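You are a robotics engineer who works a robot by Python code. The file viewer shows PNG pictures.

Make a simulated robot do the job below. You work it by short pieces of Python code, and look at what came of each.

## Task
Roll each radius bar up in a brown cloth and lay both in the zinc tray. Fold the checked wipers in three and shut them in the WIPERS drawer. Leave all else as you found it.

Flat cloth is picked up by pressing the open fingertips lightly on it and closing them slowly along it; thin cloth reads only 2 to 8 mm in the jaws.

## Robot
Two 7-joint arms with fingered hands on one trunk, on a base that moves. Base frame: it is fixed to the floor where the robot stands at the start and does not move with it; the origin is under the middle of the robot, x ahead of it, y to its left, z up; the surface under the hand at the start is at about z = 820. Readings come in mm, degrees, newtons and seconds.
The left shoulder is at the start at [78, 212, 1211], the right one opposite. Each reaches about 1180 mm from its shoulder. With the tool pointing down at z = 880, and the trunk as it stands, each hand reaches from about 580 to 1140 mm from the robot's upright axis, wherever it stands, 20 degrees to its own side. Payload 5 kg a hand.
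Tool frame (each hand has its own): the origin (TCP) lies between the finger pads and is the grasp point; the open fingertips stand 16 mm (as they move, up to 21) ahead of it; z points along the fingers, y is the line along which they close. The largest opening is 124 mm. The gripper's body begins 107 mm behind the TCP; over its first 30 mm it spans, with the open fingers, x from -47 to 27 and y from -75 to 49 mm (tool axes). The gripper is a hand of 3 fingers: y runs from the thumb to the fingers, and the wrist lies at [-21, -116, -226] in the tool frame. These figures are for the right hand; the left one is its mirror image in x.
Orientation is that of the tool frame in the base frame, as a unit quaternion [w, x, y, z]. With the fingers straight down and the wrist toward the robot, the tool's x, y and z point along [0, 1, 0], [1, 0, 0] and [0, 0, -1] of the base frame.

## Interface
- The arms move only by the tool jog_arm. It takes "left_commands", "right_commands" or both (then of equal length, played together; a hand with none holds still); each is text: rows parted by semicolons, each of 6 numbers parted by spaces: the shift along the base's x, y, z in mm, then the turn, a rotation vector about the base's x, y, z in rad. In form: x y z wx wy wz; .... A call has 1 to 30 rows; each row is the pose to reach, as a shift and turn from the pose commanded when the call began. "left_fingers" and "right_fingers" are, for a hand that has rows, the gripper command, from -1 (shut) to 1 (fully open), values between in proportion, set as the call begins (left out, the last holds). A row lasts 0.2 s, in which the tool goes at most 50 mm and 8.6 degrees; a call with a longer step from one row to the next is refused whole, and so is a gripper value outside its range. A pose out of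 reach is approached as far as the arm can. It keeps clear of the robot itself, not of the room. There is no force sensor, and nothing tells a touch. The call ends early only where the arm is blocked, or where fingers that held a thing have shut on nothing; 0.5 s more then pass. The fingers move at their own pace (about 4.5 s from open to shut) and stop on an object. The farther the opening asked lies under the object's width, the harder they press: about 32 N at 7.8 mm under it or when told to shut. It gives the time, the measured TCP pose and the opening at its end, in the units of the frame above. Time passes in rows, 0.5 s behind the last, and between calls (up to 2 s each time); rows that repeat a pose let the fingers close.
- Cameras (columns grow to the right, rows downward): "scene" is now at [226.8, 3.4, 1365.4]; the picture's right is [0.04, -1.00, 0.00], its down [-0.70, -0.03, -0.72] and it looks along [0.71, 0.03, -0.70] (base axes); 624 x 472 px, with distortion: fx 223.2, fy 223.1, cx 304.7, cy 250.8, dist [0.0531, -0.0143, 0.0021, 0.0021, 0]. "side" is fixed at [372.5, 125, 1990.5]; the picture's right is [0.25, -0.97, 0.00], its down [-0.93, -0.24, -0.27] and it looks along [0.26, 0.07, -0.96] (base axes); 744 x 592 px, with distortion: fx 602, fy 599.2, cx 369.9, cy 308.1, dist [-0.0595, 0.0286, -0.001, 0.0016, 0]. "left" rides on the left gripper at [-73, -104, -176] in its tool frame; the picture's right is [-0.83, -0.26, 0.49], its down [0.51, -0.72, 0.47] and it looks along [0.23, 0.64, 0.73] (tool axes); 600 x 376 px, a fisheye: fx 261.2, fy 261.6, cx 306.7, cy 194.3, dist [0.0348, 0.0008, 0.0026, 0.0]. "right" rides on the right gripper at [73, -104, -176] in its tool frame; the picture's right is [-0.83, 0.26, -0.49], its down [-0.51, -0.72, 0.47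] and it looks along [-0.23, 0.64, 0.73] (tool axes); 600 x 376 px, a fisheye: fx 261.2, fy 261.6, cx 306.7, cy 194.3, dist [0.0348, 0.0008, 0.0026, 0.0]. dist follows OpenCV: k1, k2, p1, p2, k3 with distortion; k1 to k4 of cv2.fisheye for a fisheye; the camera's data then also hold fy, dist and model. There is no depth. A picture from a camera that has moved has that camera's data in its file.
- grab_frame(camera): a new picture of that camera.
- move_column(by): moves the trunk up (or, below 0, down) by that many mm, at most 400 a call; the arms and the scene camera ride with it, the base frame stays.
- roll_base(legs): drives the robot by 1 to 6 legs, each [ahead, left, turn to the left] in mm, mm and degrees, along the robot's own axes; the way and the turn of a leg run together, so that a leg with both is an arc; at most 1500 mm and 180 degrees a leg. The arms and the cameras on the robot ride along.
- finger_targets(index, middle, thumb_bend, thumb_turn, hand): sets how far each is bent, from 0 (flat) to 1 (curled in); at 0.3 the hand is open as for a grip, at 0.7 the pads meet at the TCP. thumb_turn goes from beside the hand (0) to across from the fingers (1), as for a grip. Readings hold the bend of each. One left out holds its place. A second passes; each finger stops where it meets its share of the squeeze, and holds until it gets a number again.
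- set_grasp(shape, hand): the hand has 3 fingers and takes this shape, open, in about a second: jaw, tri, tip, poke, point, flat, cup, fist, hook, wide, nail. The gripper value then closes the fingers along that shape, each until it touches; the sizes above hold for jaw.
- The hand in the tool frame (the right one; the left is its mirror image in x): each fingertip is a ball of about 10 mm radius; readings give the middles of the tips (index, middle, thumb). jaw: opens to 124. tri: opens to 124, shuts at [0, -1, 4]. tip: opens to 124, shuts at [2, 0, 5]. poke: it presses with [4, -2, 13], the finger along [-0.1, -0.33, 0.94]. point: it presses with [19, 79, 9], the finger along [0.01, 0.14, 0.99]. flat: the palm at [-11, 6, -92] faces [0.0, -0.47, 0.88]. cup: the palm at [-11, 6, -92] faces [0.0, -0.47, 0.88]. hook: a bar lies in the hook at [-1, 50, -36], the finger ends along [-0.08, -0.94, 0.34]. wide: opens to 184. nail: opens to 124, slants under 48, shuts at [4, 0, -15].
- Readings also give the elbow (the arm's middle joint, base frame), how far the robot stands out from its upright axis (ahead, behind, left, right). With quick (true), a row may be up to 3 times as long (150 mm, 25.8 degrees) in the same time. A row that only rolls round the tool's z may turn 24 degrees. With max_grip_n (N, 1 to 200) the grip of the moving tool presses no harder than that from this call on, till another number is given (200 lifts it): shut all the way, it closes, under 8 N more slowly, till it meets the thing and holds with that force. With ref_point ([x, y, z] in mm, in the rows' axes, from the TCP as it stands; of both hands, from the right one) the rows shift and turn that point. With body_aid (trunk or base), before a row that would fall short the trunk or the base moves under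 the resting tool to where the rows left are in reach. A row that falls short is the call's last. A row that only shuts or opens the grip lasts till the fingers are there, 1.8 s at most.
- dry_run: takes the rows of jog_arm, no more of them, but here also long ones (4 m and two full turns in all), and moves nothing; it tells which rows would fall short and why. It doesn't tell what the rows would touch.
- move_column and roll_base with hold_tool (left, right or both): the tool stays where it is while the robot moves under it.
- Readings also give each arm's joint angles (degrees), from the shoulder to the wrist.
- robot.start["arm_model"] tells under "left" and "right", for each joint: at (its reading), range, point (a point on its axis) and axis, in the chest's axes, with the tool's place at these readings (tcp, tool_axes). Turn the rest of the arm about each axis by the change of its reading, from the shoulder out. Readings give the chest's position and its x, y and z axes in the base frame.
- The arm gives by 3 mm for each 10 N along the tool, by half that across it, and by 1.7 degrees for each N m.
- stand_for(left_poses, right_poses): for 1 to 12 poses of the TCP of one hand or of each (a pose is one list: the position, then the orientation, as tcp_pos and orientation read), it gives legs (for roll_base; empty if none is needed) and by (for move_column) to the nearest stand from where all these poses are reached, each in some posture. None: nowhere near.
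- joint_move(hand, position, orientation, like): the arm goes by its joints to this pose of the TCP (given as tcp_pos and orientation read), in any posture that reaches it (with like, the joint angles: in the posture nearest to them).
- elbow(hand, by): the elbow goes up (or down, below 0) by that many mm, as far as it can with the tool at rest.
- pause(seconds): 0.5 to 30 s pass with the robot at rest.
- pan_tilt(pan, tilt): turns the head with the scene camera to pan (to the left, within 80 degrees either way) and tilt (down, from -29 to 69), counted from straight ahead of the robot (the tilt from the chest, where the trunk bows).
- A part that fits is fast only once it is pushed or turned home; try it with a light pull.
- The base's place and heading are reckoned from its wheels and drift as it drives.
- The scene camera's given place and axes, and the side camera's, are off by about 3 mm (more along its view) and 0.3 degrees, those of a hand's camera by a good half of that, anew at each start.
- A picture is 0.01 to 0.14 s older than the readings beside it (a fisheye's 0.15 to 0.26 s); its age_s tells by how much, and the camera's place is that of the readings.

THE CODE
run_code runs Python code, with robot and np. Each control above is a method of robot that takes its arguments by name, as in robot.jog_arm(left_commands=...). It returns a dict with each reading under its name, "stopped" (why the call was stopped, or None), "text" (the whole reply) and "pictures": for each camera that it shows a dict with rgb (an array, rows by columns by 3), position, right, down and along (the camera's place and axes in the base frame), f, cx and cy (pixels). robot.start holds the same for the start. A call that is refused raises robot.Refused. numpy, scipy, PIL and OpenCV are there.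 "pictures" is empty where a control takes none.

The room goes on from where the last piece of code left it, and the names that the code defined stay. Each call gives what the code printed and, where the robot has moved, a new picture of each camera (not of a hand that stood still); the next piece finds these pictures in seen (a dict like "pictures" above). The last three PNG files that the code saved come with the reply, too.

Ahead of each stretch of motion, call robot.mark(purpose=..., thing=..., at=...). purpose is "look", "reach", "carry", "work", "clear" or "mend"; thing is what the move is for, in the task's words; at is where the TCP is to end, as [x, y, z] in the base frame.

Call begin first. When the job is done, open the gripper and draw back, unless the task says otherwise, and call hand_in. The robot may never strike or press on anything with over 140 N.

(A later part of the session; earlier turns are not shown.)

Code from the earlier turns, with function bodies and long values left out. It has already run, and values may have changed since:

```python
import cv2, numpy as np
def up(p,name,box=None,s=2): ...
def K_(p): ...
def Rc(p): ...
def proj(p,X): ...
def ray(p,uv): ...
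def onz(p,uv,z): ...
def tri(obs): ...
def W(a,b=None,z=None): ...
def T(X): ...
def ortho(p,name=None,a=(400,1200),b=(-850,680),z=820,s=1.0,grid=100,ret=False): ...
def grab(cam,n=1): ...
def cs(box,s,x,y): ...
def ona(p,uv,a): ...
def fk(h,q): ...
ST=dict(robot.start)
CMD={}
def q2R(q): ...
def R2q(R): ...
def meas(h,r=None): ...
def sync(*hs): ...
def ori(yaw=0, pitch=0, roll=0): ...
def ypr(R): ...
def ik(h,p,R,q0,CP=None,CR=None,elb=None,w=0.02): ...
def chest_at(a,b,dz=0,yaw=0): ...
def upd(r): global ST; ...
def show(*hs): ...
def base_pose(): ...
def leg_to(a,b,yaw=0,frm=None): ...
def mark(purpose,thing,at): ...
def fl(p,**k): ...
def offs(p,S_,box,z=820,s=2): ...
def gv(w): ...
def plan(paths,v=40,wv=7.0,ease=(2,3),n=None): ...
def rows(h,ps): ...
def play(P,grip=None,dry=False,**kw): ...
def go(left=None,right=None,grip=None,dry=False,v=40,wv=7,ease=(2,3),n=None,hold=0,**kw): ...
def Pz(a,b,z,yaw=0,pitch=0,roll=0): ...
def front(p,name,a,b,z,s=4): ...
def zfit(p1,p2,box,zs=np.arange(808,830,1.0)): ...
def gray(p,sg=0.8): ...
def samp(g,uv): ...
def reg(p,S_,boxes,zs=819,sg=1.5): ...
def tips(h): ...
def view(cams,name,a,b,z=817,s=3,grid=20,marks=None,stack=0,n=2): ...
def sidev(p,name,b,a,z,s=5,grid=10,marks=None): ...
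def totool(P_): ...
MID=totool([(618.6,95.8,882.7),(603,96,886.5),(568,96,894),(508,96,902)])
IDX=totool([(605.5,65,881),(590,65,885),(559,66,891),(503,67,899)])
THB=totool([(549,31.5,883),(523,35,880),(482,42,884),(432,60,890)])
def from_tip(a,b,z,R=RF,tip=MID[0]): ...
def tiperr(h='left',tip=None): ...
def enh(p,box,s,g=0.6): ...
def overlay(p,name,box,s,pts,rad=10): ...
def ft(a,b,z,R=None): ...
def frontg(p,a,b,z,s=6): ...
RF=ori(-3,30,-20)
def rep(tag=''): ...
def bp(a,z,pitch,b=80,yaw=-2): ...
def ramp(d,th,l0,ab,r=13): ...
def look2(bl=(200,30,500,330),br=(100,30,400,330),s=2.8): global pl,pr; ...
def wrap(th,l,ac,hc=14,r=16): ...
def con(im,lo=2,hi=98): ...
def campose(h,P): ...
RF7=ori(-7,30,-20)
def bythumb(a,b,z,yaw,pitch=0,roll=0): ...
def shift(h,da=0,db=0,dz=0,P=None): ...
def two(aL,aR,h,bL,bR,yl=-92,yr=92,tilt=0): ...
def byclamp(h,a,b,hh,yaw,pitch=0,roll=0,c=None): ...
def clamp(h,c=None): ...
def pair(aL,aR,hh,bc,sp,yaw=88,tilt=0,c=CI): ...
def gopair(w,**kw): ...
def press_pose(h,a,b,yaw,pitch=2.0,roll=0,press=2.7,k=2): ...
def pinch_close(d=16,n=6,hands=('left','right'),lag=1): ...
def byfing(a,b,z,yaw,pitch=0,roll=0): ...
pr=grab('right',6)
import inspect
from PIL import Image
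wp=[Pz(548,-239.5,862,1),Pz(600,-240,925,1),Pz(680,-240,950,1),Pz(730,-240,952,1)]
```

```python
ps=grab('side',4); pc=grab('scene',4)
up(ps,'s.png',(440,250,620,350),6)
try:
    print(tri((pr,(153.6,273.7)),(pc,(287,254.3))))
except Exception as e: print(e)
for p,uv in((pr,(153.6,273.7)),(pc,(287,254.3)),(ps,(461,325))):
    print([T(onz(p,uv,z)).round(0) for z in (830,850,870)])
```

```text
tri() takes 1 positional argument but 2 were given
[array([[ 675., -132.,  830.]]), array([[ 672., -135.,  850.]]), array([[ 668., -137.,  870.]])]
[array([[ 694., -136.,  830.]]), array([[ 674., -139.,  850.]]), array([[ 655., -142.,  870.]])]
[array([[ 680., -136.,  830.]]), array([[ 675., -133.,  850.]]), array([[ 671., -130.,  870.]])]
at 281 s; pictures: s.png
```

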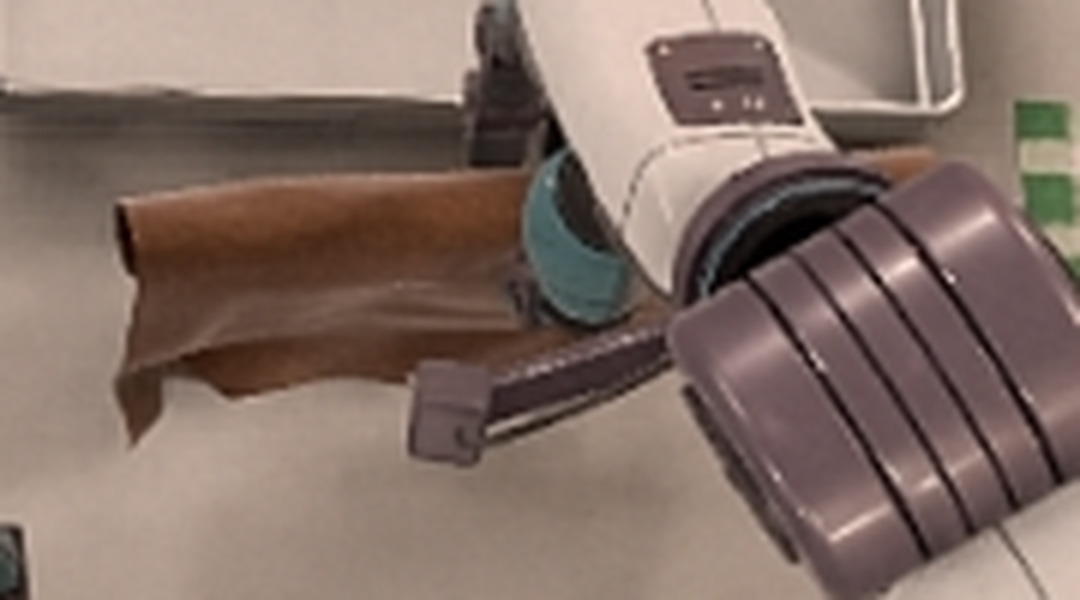

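```python
mark('work','roll radius bar up in brown cloth',W(568,-240,841))
wp=[Pz(715,-240,939,1),Pz(655,-240,922,1),Pz(608,-240,882,1),Pz(574,-240,847,1),Pz(566,-240,841,1)]
r=go(right=wp,v=17,ease=(2,3))
show('right'); print(T(tips('right')))
look2((250,40,520,280),(100,60,420,344),3)  if False else None
pl=grab('left',3); pr=grab('right',3)
Image.fromarray(np.concatenate([enh(pl,(230,30,510,290),3,.8),enh(pr,(130,60,430,320),3,.8)],1)).save('h.png')
view(['side',pr],'v.png',(480,720),(-400,-90),z=822,s=2.5,n=4)
```

```text
right T [ 566.4 -241.1  841.1] ypr [ 1.   0.2 -0. ] err [ 0.4 -1.1  0.1] w 16.0 bend [0.63, 0.61, 0.66, 1.0] q [ 44.  16. -42. 100.   6. -83.  43.] elb [ 146. -563.  945.]
[[ 586.3 -231.4  836.3]
 [ 588.6 -256.6  834.8]
 [ 544.4 -242.4  835. ]]
at 285 s; pictures: scene, right, side, h.png, v.png
```

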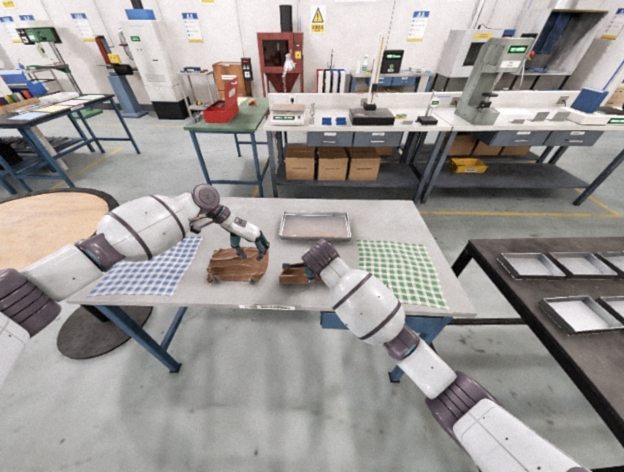

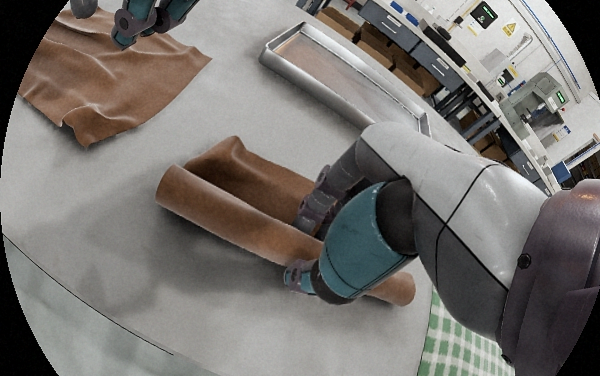

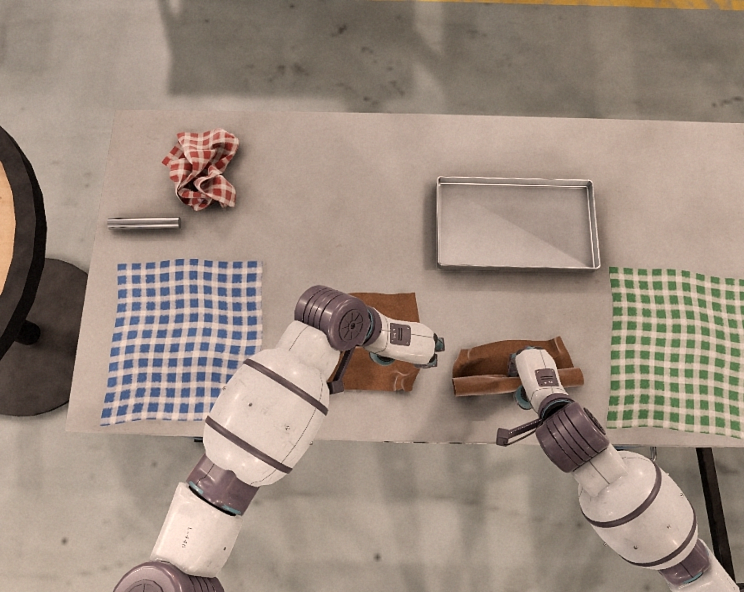

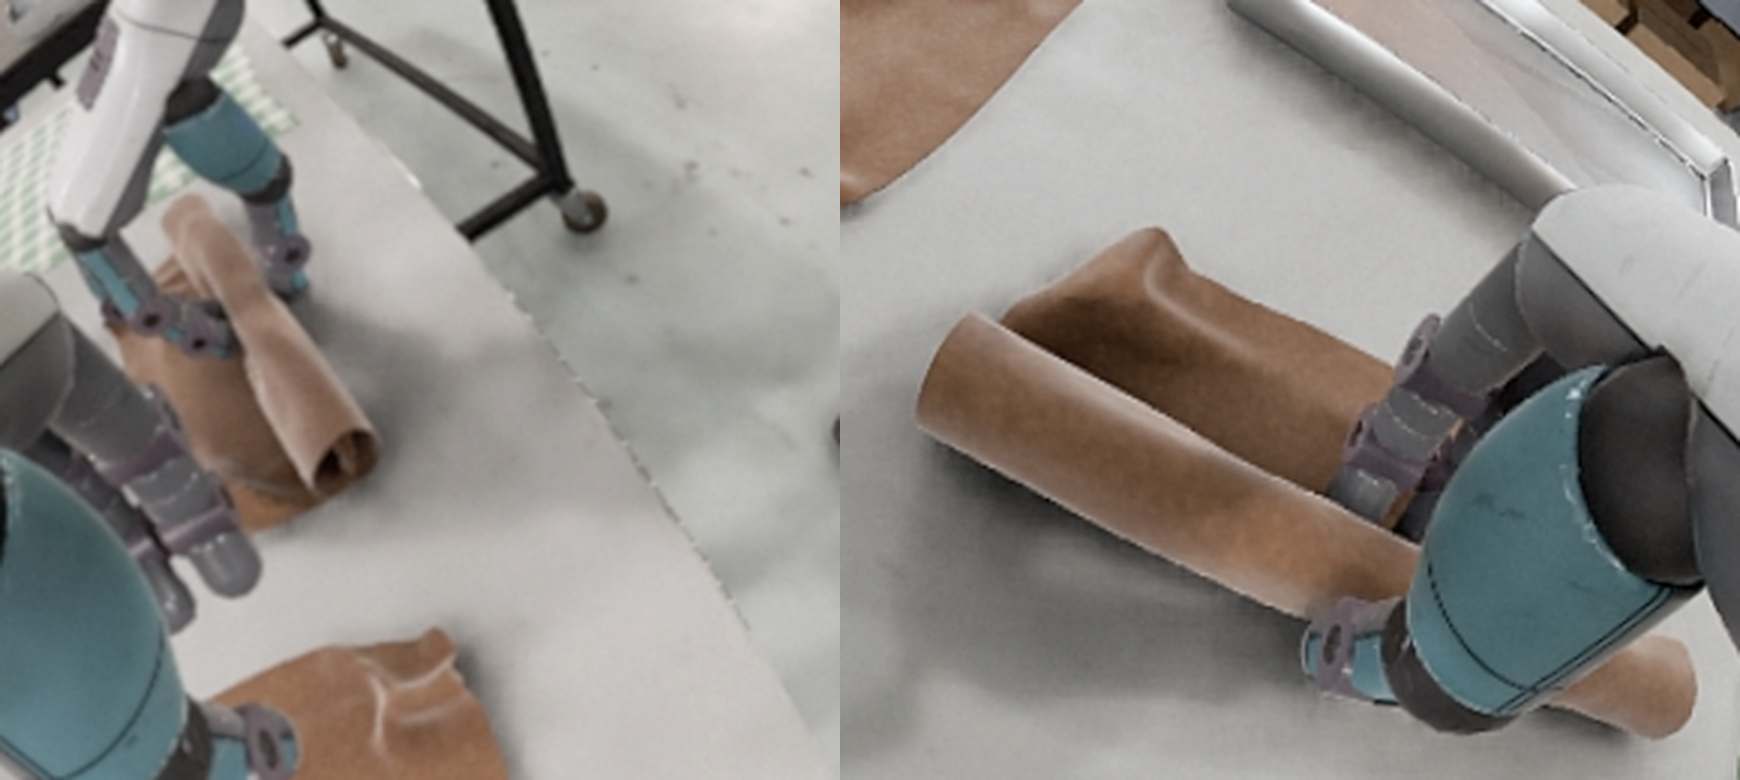

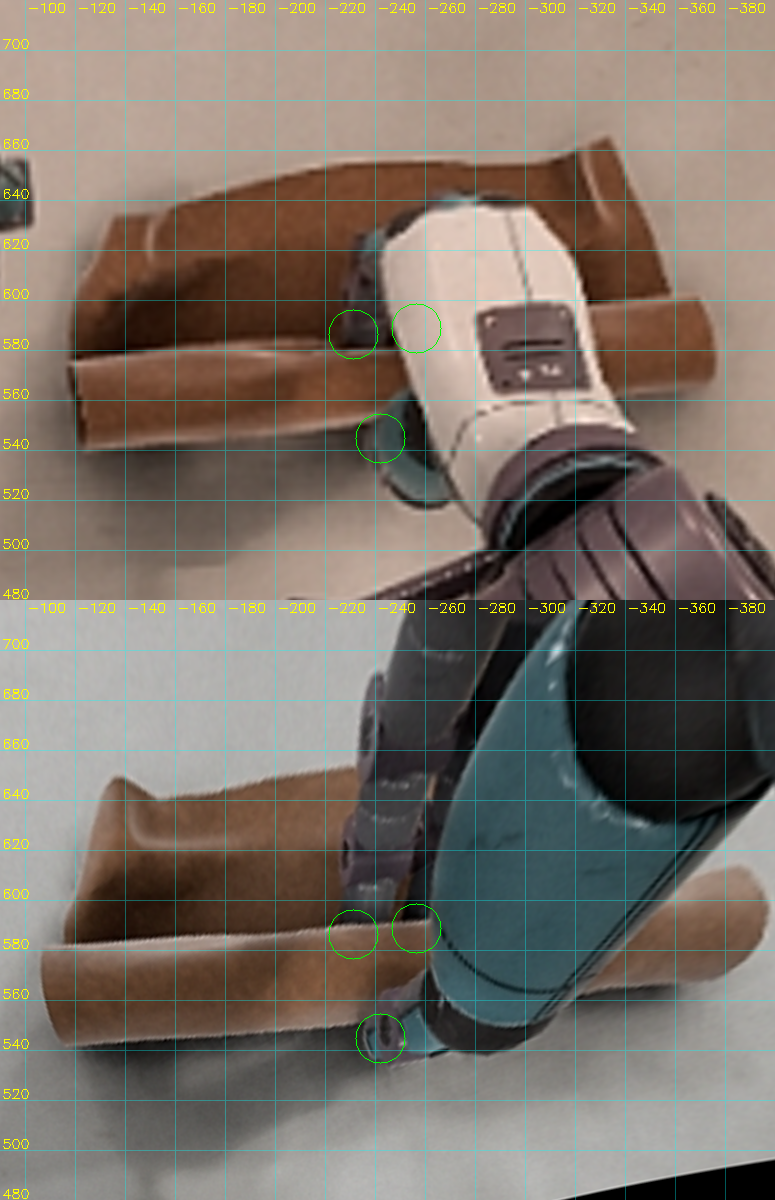

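```python
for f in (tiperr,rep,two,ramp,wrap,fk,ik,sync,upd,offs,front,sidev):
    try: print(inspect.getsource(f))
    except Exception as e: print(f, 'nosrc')
print(ypr(RF),ypr(RF7))
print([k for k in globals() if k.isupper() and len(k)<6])
for k in ('IDX','IND','THB'):
    if k in globals(): print(k,globals()[k])
print(T((RF@(MID-MID[0]).T).T))
```

```text
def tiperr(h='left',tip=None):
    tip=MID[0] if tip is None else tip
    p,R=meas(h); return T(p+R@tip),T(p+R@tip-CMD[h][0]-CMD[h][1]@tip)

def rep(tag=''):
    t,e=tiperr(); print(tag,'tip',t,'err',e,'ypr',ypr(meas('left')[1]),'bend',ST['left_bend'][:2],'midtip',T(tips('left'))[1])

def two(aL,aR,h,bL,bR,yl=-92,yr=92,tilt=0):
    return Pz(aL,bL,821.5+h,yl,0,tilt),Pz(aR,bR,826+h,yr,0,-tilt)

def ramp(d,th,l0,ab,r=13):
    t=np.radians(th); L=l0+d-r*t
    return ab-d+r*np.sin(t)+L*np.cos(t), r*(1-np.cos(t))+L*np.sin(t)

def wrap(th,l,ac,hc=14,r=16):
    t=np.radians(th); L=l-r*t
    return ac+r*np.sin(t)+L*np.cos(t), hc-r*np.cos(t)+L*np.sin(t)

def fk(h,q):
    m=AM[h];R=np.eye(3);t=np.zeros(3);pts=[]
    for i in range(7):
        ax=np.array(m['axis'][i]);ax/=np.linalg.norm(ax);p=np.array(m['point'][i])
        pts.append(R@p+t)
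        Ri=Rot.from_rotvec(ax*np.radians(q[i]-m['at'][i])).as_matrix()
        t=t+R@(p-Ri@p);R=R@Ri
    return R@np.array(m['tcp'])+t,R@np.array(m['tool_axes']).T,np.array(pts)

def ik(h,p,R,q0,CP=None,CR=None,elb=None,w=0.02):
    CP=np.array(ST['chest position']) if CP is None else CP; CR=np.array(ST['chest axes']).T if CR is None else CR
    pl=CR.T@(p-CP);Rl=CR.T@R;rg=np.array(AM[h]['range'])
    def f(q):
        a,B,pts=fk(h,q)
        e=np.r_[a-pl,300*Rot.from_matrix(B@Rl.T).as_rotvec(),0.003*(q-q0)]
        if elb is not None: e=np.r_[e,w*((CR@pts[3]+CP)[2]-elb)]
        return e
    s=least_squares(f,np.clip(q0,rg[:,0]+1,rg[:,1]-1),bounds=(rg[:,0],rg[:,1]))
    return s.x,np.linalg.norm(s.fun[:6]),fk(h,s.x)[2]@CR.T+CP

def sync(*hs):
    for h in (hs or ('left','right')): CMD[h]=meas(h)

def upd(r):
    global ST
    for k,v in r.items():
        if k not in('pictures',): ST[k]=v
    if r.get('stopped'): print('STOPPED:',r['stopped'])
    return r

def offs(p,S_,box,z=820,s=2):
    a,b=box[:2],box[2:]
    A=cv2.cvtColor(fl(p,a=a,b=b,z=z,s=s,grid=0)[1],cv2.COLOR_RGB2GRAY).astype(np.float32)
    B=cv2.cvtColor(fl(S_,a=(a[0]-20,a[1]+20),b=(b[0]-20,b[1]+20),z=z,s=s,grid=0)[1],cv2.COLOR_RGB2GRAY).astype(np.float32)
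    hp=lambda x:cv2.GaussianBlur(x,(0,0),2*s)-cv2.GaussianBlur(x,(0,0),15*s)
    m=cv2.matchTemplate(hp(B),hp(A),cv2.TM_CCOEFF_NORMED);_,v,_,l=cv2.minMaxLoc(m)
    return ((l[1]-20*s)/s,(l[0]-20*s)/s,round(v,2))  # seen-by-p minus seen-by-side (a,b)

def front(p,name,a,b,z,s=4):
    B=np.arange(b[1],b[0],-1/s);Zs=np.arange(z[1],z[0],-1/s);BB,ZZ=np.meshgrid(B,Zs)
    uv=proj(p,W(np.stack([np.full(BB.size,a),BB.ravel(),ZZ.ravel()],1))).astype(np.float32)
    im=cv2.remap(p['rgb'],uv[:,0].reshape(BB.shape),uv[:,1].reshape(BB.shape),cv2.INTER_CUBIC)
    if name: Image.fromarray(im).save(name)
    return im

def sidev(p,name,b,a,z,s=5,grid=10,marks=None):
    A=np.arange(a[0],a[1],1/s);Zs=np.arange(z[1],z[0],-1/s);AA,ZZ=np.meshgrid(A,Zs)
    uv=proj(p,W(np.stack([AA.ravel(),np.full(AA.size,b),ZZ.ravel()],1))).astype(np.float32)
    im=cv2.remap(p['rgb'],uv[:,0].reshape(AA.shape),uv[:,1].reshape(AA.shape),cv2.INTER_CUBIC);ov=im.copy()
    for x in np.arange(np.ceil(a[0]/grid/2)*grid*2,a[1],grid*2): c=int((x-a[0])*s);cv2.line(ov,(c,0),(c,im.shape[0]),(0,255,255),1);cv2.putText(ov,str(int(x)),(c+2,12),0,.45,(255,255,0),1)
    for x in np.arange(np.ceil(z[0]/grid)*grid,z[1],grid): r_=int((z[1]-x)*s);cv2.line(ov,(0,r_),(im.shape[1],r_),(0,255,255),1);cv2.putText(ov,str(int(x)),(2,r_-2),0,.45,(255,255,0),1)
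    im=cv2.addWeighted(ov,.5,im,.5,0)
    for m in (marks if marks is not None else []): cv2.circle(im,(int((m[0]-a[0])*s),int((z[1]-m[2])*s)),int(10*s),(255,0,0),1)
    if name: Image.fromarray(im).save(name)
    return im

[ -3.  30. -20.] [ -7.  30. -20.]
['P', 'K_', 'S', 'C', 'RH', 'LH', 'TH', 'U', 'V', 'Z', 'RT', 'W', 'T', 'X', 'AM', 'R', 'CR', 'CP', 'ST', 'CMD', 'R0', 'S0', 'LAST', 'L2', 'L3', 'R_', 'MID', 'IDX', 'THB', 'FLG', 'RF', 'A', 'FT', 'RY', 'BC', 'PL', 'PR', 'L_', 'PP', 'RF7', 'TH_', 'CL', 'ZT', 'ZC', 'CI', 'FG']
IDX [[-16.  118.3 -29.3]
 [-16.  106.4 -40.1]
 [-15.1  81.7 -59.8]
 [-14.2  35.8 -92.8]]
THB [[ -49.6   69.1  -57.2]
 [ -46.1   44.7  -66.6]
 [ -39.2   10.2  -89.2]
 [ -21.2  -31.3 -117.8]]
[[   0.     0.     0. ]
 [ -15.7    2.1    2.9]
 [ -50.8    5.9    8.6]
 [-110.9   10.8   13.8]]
at 285 s; pictures: none, as the robot has not moved
```

```python
mir=np.array([-1,1,1.])
MIDR,IDXR,THBR=MID*mir,IDX*mir,THB*mir
RFR=ori(5,30,20)
for nm,X_ in(('mid',MIDR),('idx',IDXR),('thb',THBR)): print(nm,T((RFR@(X_-MIDR[0]).T).T).round(1).tolist())
print('palm',T(RFR@(np.array([-11,6,-92])-MIDR[0])))
ft=lambda a,b,z:from_tip(a,b,z,RFR,MIDR[0])
print(T(ft(585,-256,845)[0]))
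go(right=[Pz(566,-240,885,1),ft(570,-258,880),ft(583,-257,843),ft(670,-249,839),ft(760,-241,835)],dry=True)
```

```text
mid [[0.0, 0.0, 0.0], [-15.6, -2.6, 2.9], [-50.5, -7.7, 8.6], [-110.4, -14.7, 13.8]]
idx [[-15.5, 28.5, 8.4], [-31.0, 26.0, 11.5], [-61.9, 20.8, 15.6], [-117.7, 13.1, 20.7]]
thb [[-74.5, 55.2, 19.4], [-100.1, 51.1, 14.4], [-140.5, 40.2, 14.3], [-188.9, 17.7, 11.9]]
palm [-141.4   -7.3   -2.6]
[ 480.9 -221.3  768.4]
DRY 15 every row is in reach
right fingertips at the last pose, as now bent (base frame): [[703.0, -42.0, 767.0], [712.0, -63.0, 759.0], [668.0, -55.0, 744.0]]
at 285 s; pictures: scene, side
```

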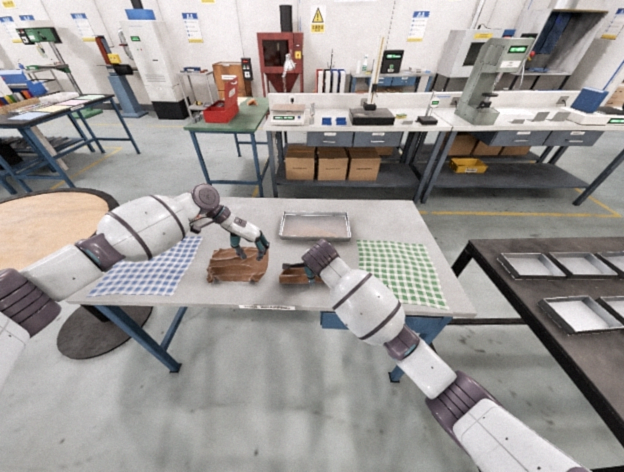

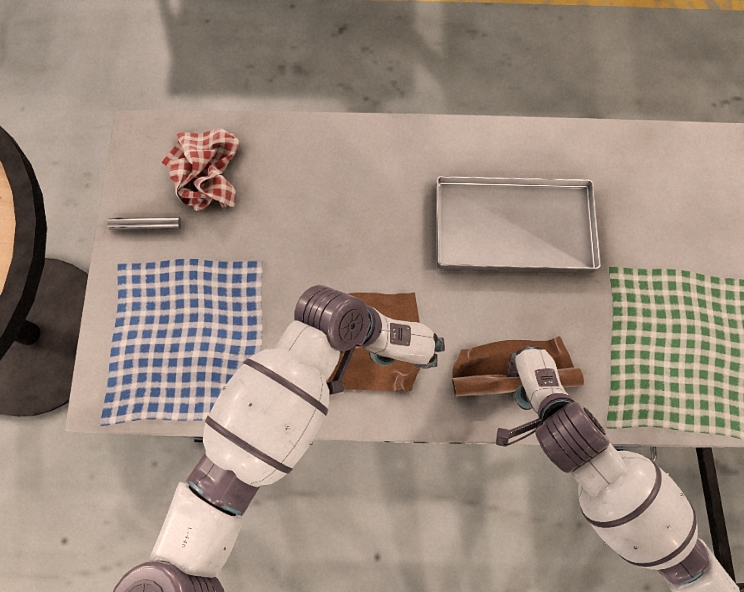

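```python
RFR=ori(5,29,20)
ft=lambda a,b,z:from_tip(a,b,z,RFR,MIDR[0])
mark('clear','radius bar in brown cloth',W(555,-240,885))
r=go(right=[Pz(566,-240,839.5,1)],n=1)
p0=CMD['right']
P_=plan({'right':[Pz(565,-240,860,1),Pz(540,-238,880,1)]},v=20,ease=(1,2))['right']
r=play({'right':[p0]*4+P_},{'right':42})
r=upd(robot.set_grasp(shape='flat',hand='right'))
print(ST['right_fingertips'])
mark('reach','radius bar in brown cloth',ft(584,-239,862)[0])
r=go(right=[ft(600,-245,895),ft(584,-239,862)],v=35,wv=8,ease=(1,2))
show('right'); print(T(tips('right')))
pl=grab('left',3); pr=grab('right',3)
Image.fromarray(np.concatenate([enh(pl,(230,30,510,290),3,.8),enh(pr,(130,60,430,320),3,.8)],1)).save('h.png')
view(['side',pr],'v.png',(480,720),(-400,-90),z=835,s=2.5,n=4)
```

```text
[[15.0, 112.2, -23.2], [-15.1, 127.0, -19.5], [57.0, 65.7, -56.5]]
right T [ 479.4 -205.9  788.4] ypr [ 5.  29.2 20. ] err [ 0.9 -0.9  1.3] w 119.0 bend [0.0, 0.0, 0.32, 0.0] q [ 17.  18. -39. 109. -27. -42.  67.] elb [ -59. -582.  881.]
[[ 568.7 -212.1  874. ]
 [ 585.4 -239.5  863.7]
 [ 510.  -183.3  885. ]]
at 291 s; pictures: scene, right, side, h.png, v.png
```

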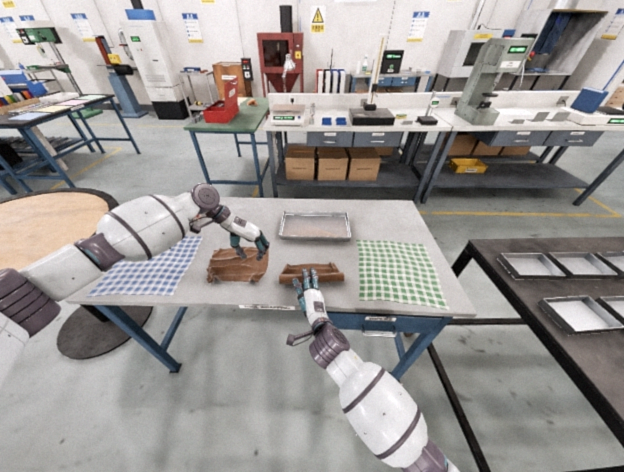

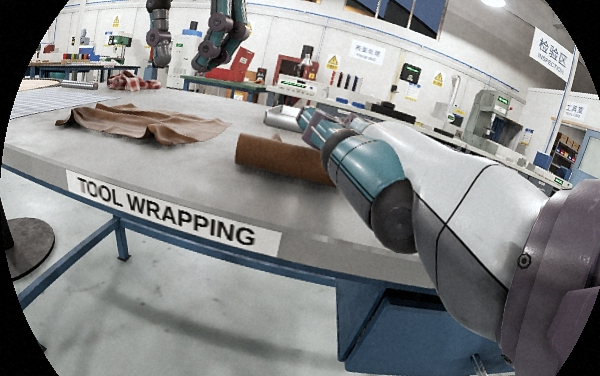

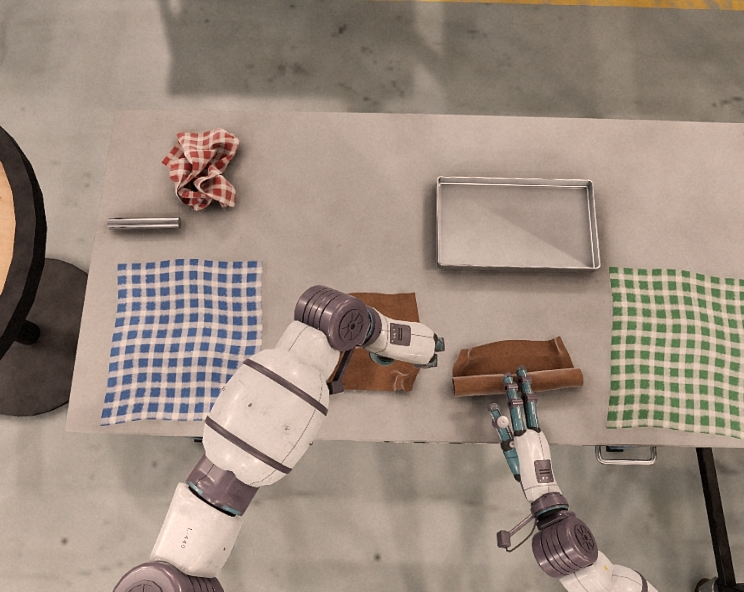

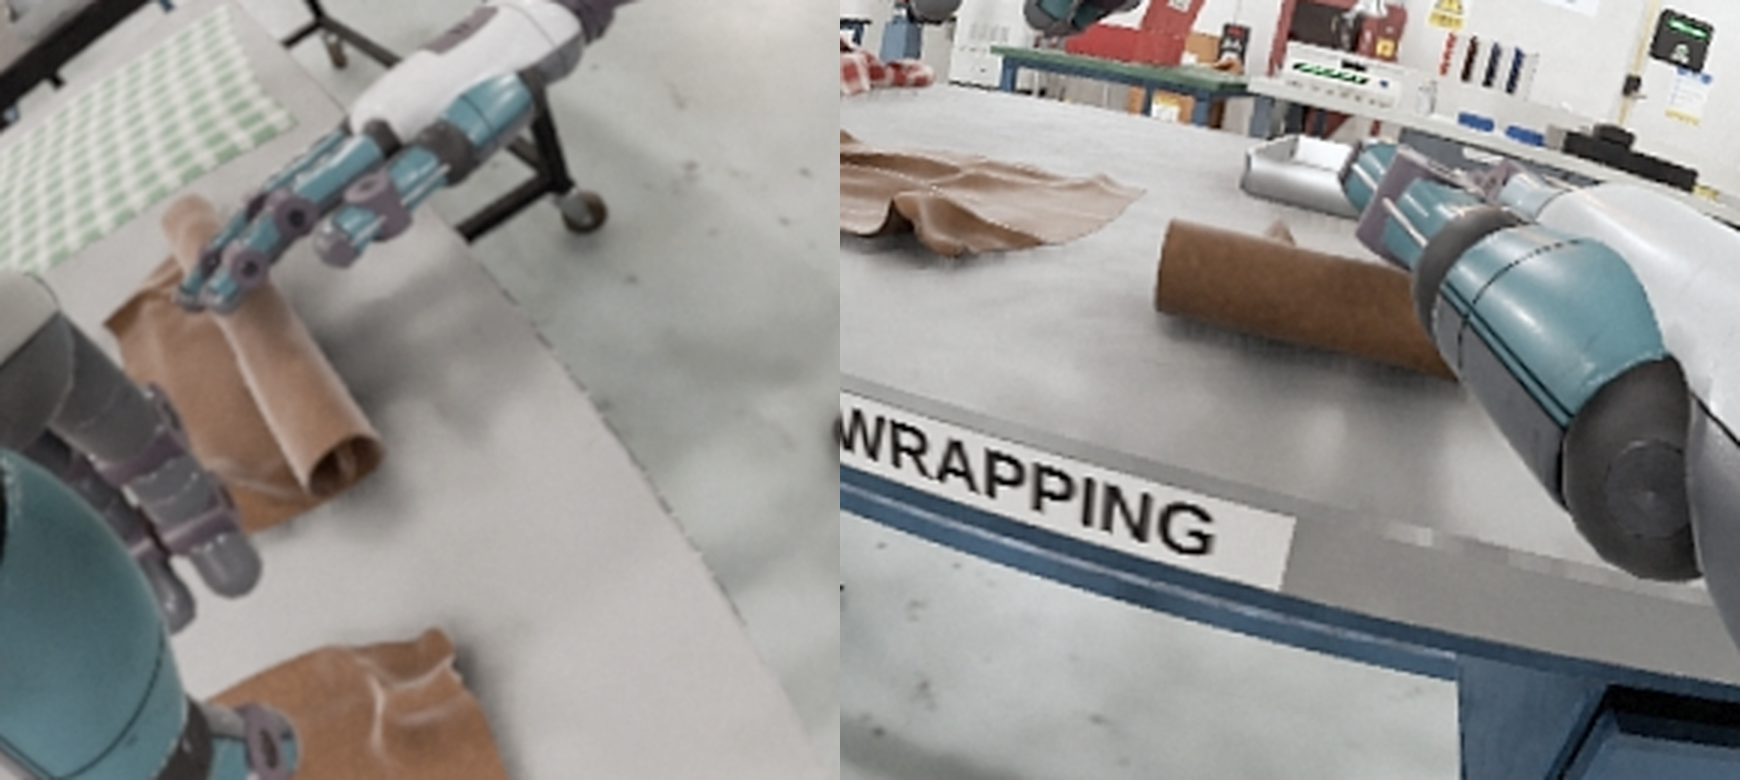

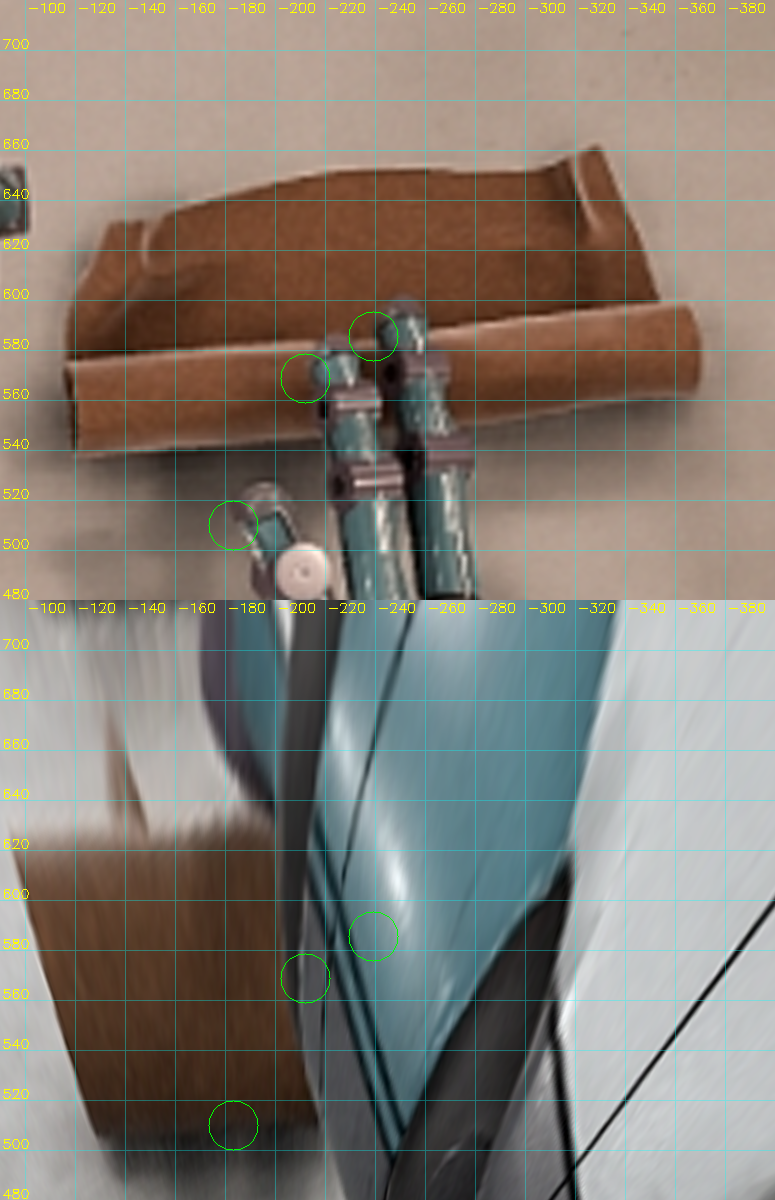

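```python
mark('work','roll radius bar up in brown cloth',ft(757,-224,832)[0])
r=go(right=[ft(582,-239,842)],v=10,ease=(1,1))
print(tiperr('right',MIDR[0]),ST['right_bend'],T(tips('right'))[1])
r=go(right=[ft(616,-236,839),ft(650,-233,836.3)],v=12,ease=(2,1))
print(tiperr('right',MIDR[0]),ST['right_bend'],T(tips('right'))[1])
pl=grab('left',3); pr=grab('right',3)
Image.fromarray(np.concatenate([enh(pl,(230,30,510,290),3,.8),enh(pr,(130,60,430,320),3,.8)],1)).save('h.png')
view(['side'],'v.png',(480,720),(-400,-90),z=835,s=2.5,n=4)
```

```text
(array([ 581.5, -240.3,  846.8]), array([-0.5, -1.3,  4.8])) [0.0, 0.0, 0.32, 0.0] [ 583.7 -240.8  851.2]
(array([ 648.4, -234. ,  845.9]), array([-1.6, -1. ,  9.6])) [0.0, 0.0, 0.32, 0.0] [ 648.5 -234.   845.9]
at 295 s; pictures: scene, right, side, h.png, v.png
```

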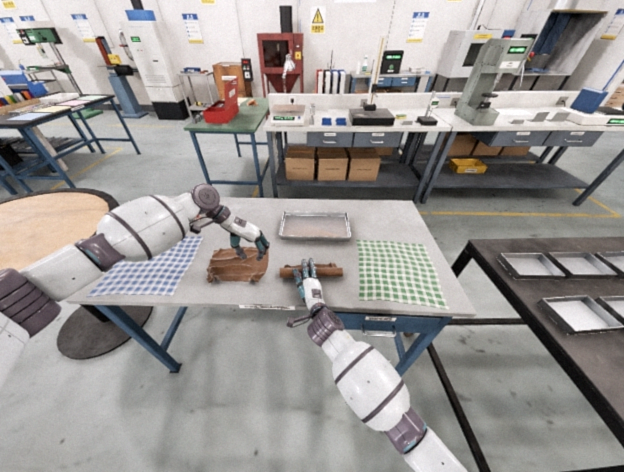

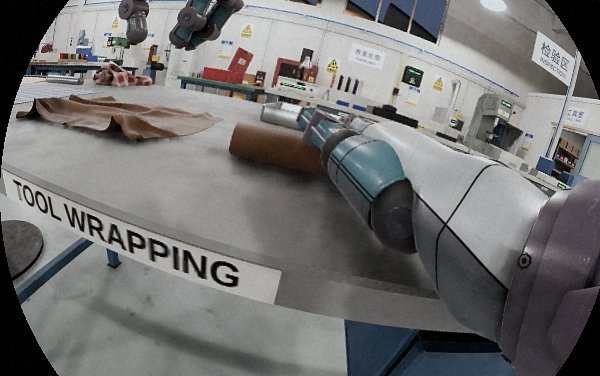

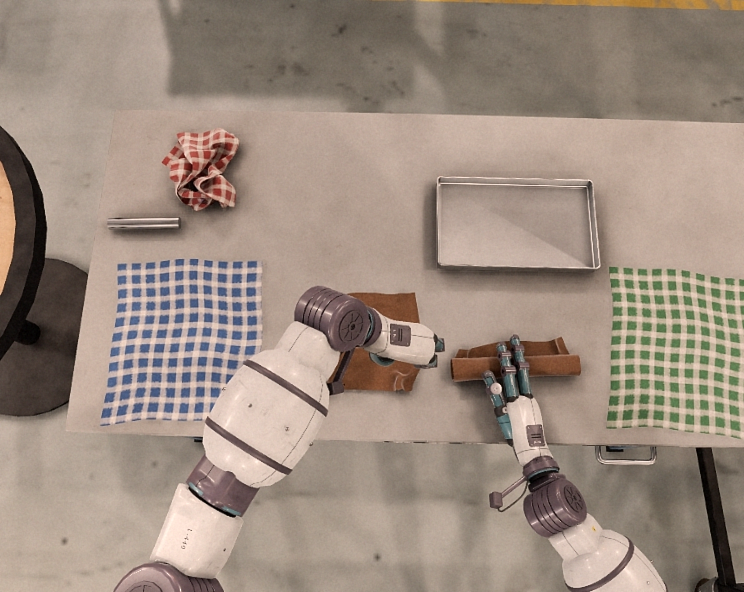

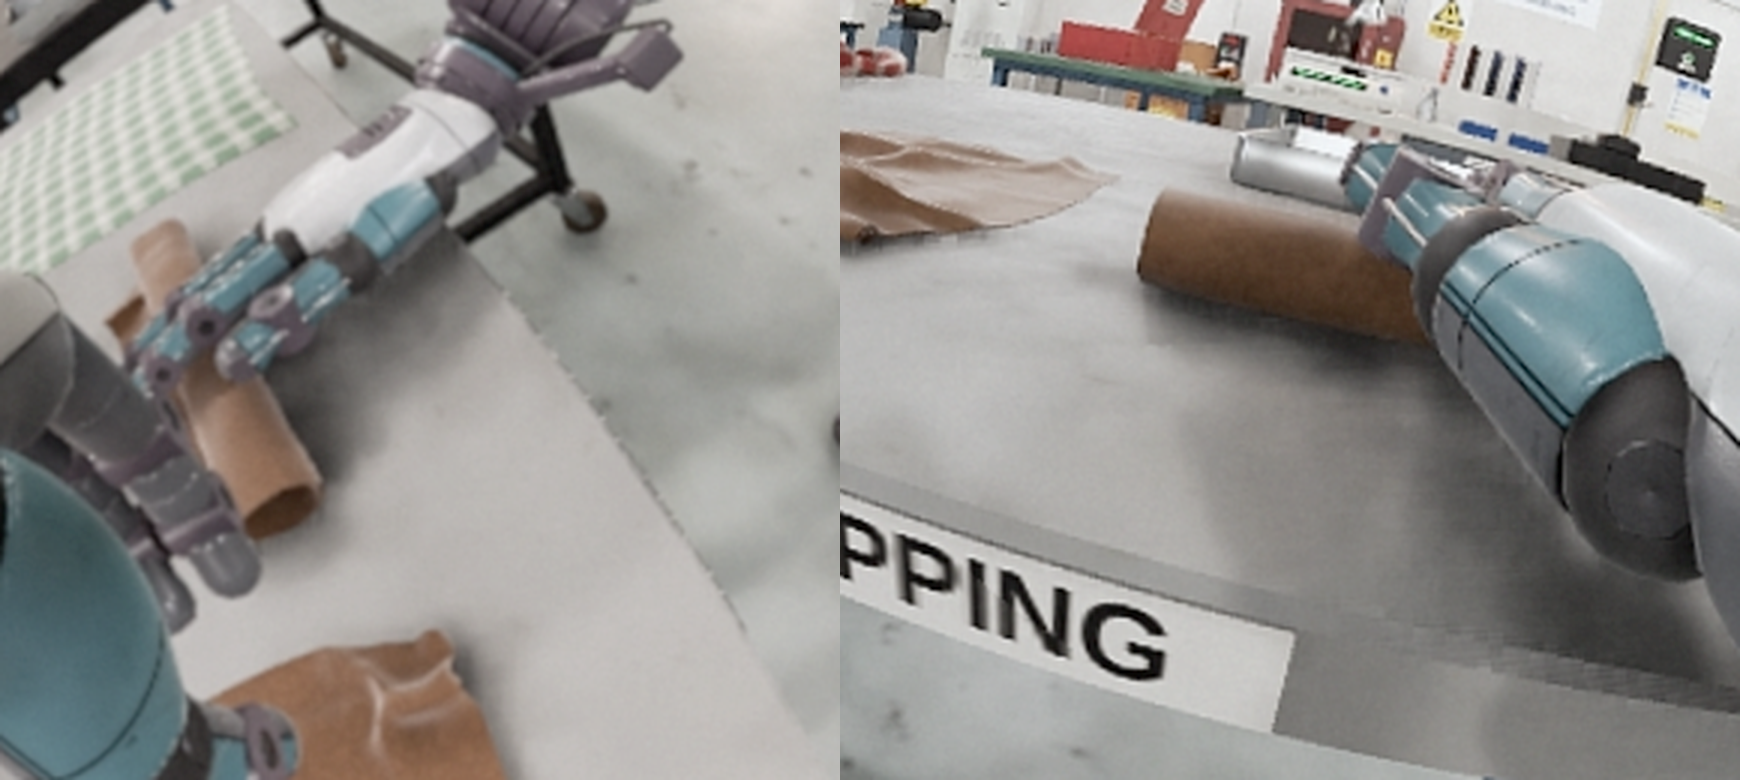

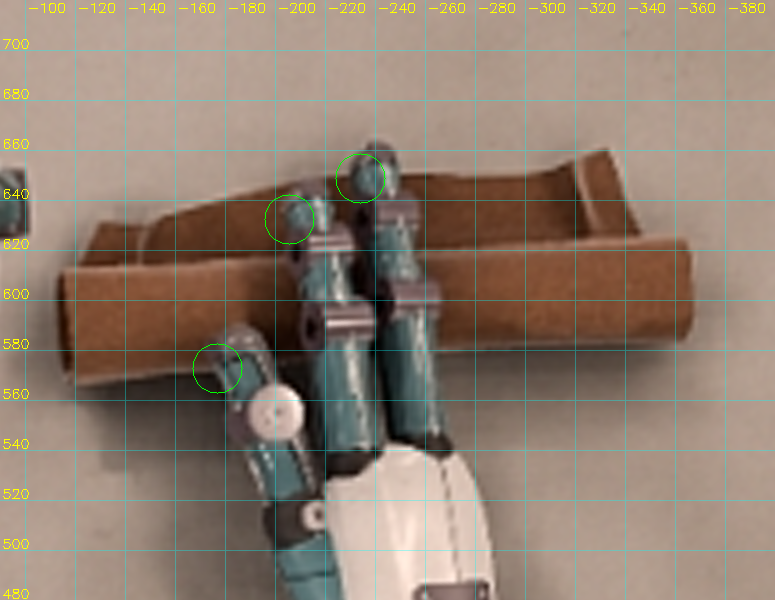

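```python
r=go(right=[ft(705,-229,837),ft(762,-225,835.5)],v=14,ease=(1,2))
print(tiperr('right',MIDR[0]),ST['right_bend'],T(tips('right'))[1])
pl=grab('left',3); pr=grab('right',3)
Image.fromarray(np.concatenate([enh(pl,(200,30,480,290),3,.8),enh(pr,(130,60,430,320),3,.8)],1)).save('h.png')
view(['side'],'v.png',(540,780),(-400,-90),z=835,s=2.5,n=4)
```

```text
(array([ 761.3, -225.8,  839.9]), array([-0.7, -0.8,  4.4])) [0.0, 0.0, 0.71, 0.0] [ 761.5 -225.8  839.8]
at 298 s; pictures: scene, right, side, h.png, v.png
```

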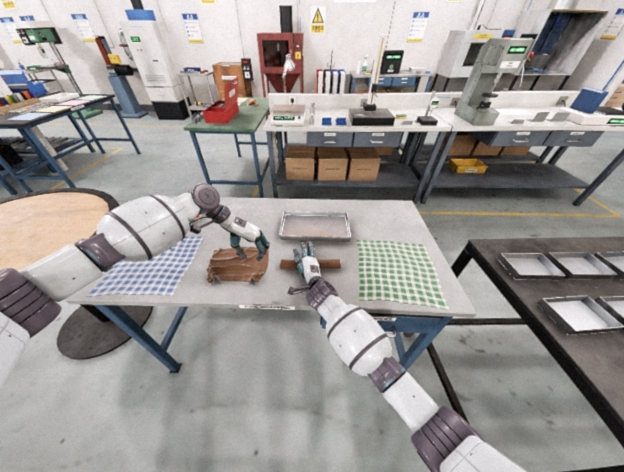

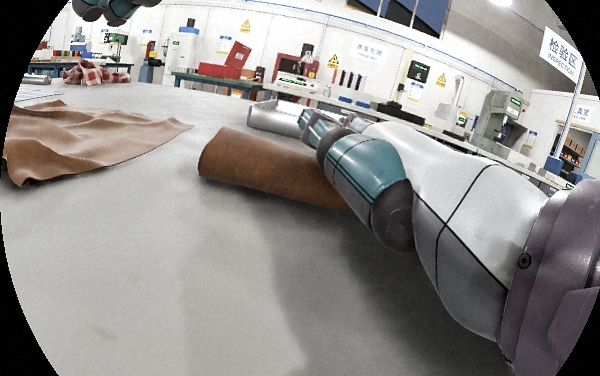

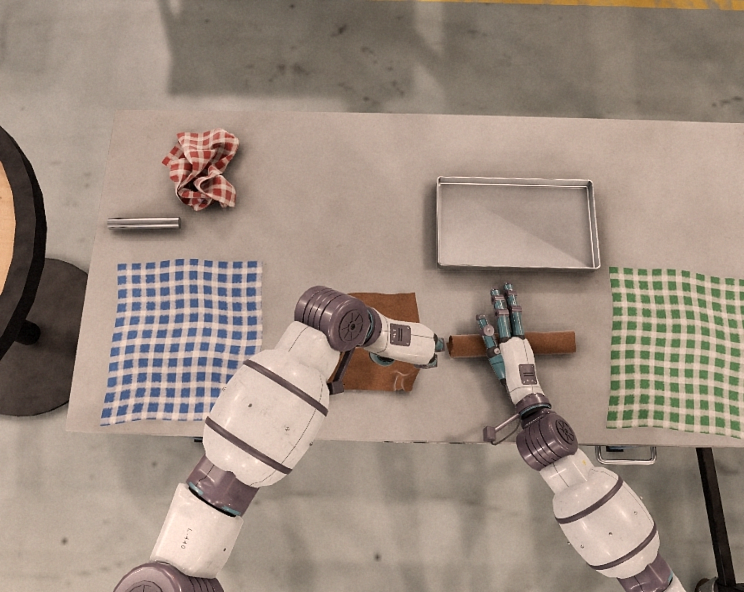

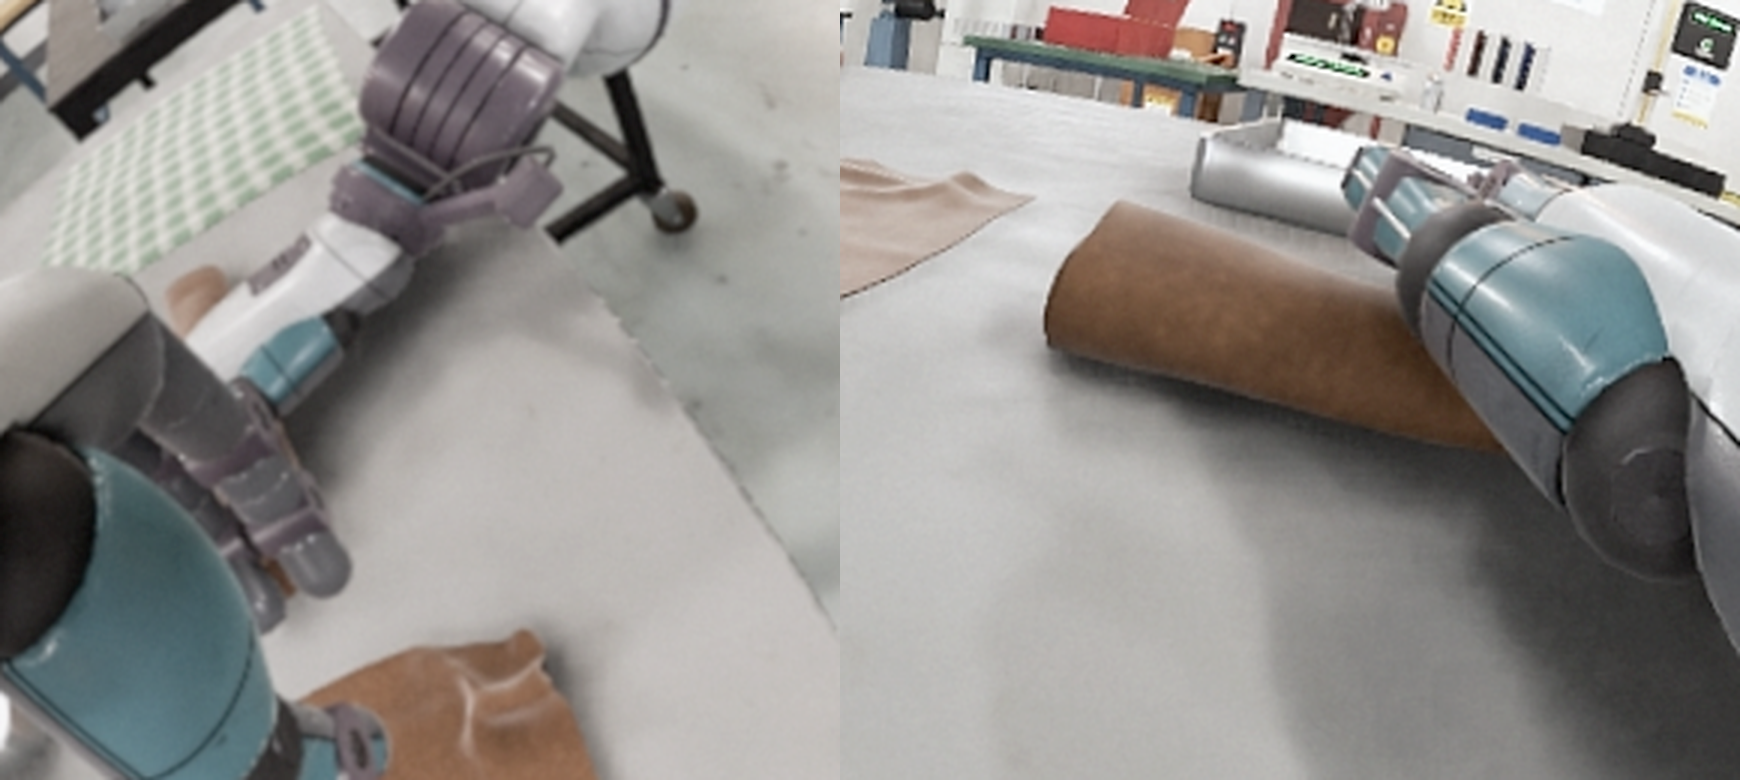

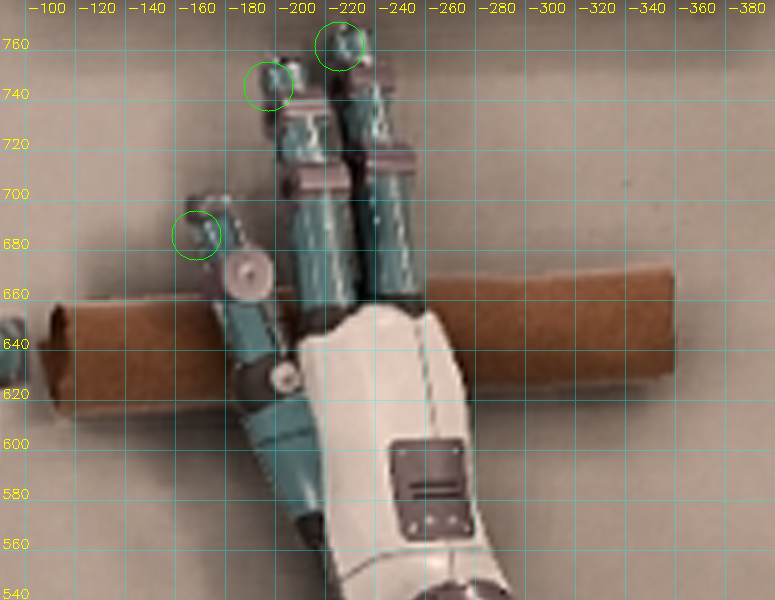

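```python
mark('reach','rolled radius bar',W(644,-231,837))
r=go(right=[ft(762,-225,862),Pz(650,-228,845,4,14,10),Pz(644,-231,893,3.4)],v=35,wv=8,ease=(2,2))
r=upd(robot.set_grasp(shape='jaw',hand='right'))
print(ST['right_fingertips'],ST['right_gripper_width'])
pl=grab('left',3); pr=grab('right',3)
view(['side',pr],'v.png',(560,740),(-400,-80),z=835,s=2.5,n=4)
view(['side',pr],'t.png',(770,1030),(-440,-60),z=852,s=2,n=4)
```

```text
[[9.2, 71.4, 3.1], [-15.1, 77.7, 3.2], [10.7, -63.4, 5.0]] 119.0
at 301 s; pictures: scene, right, side, v.png, t.png
```

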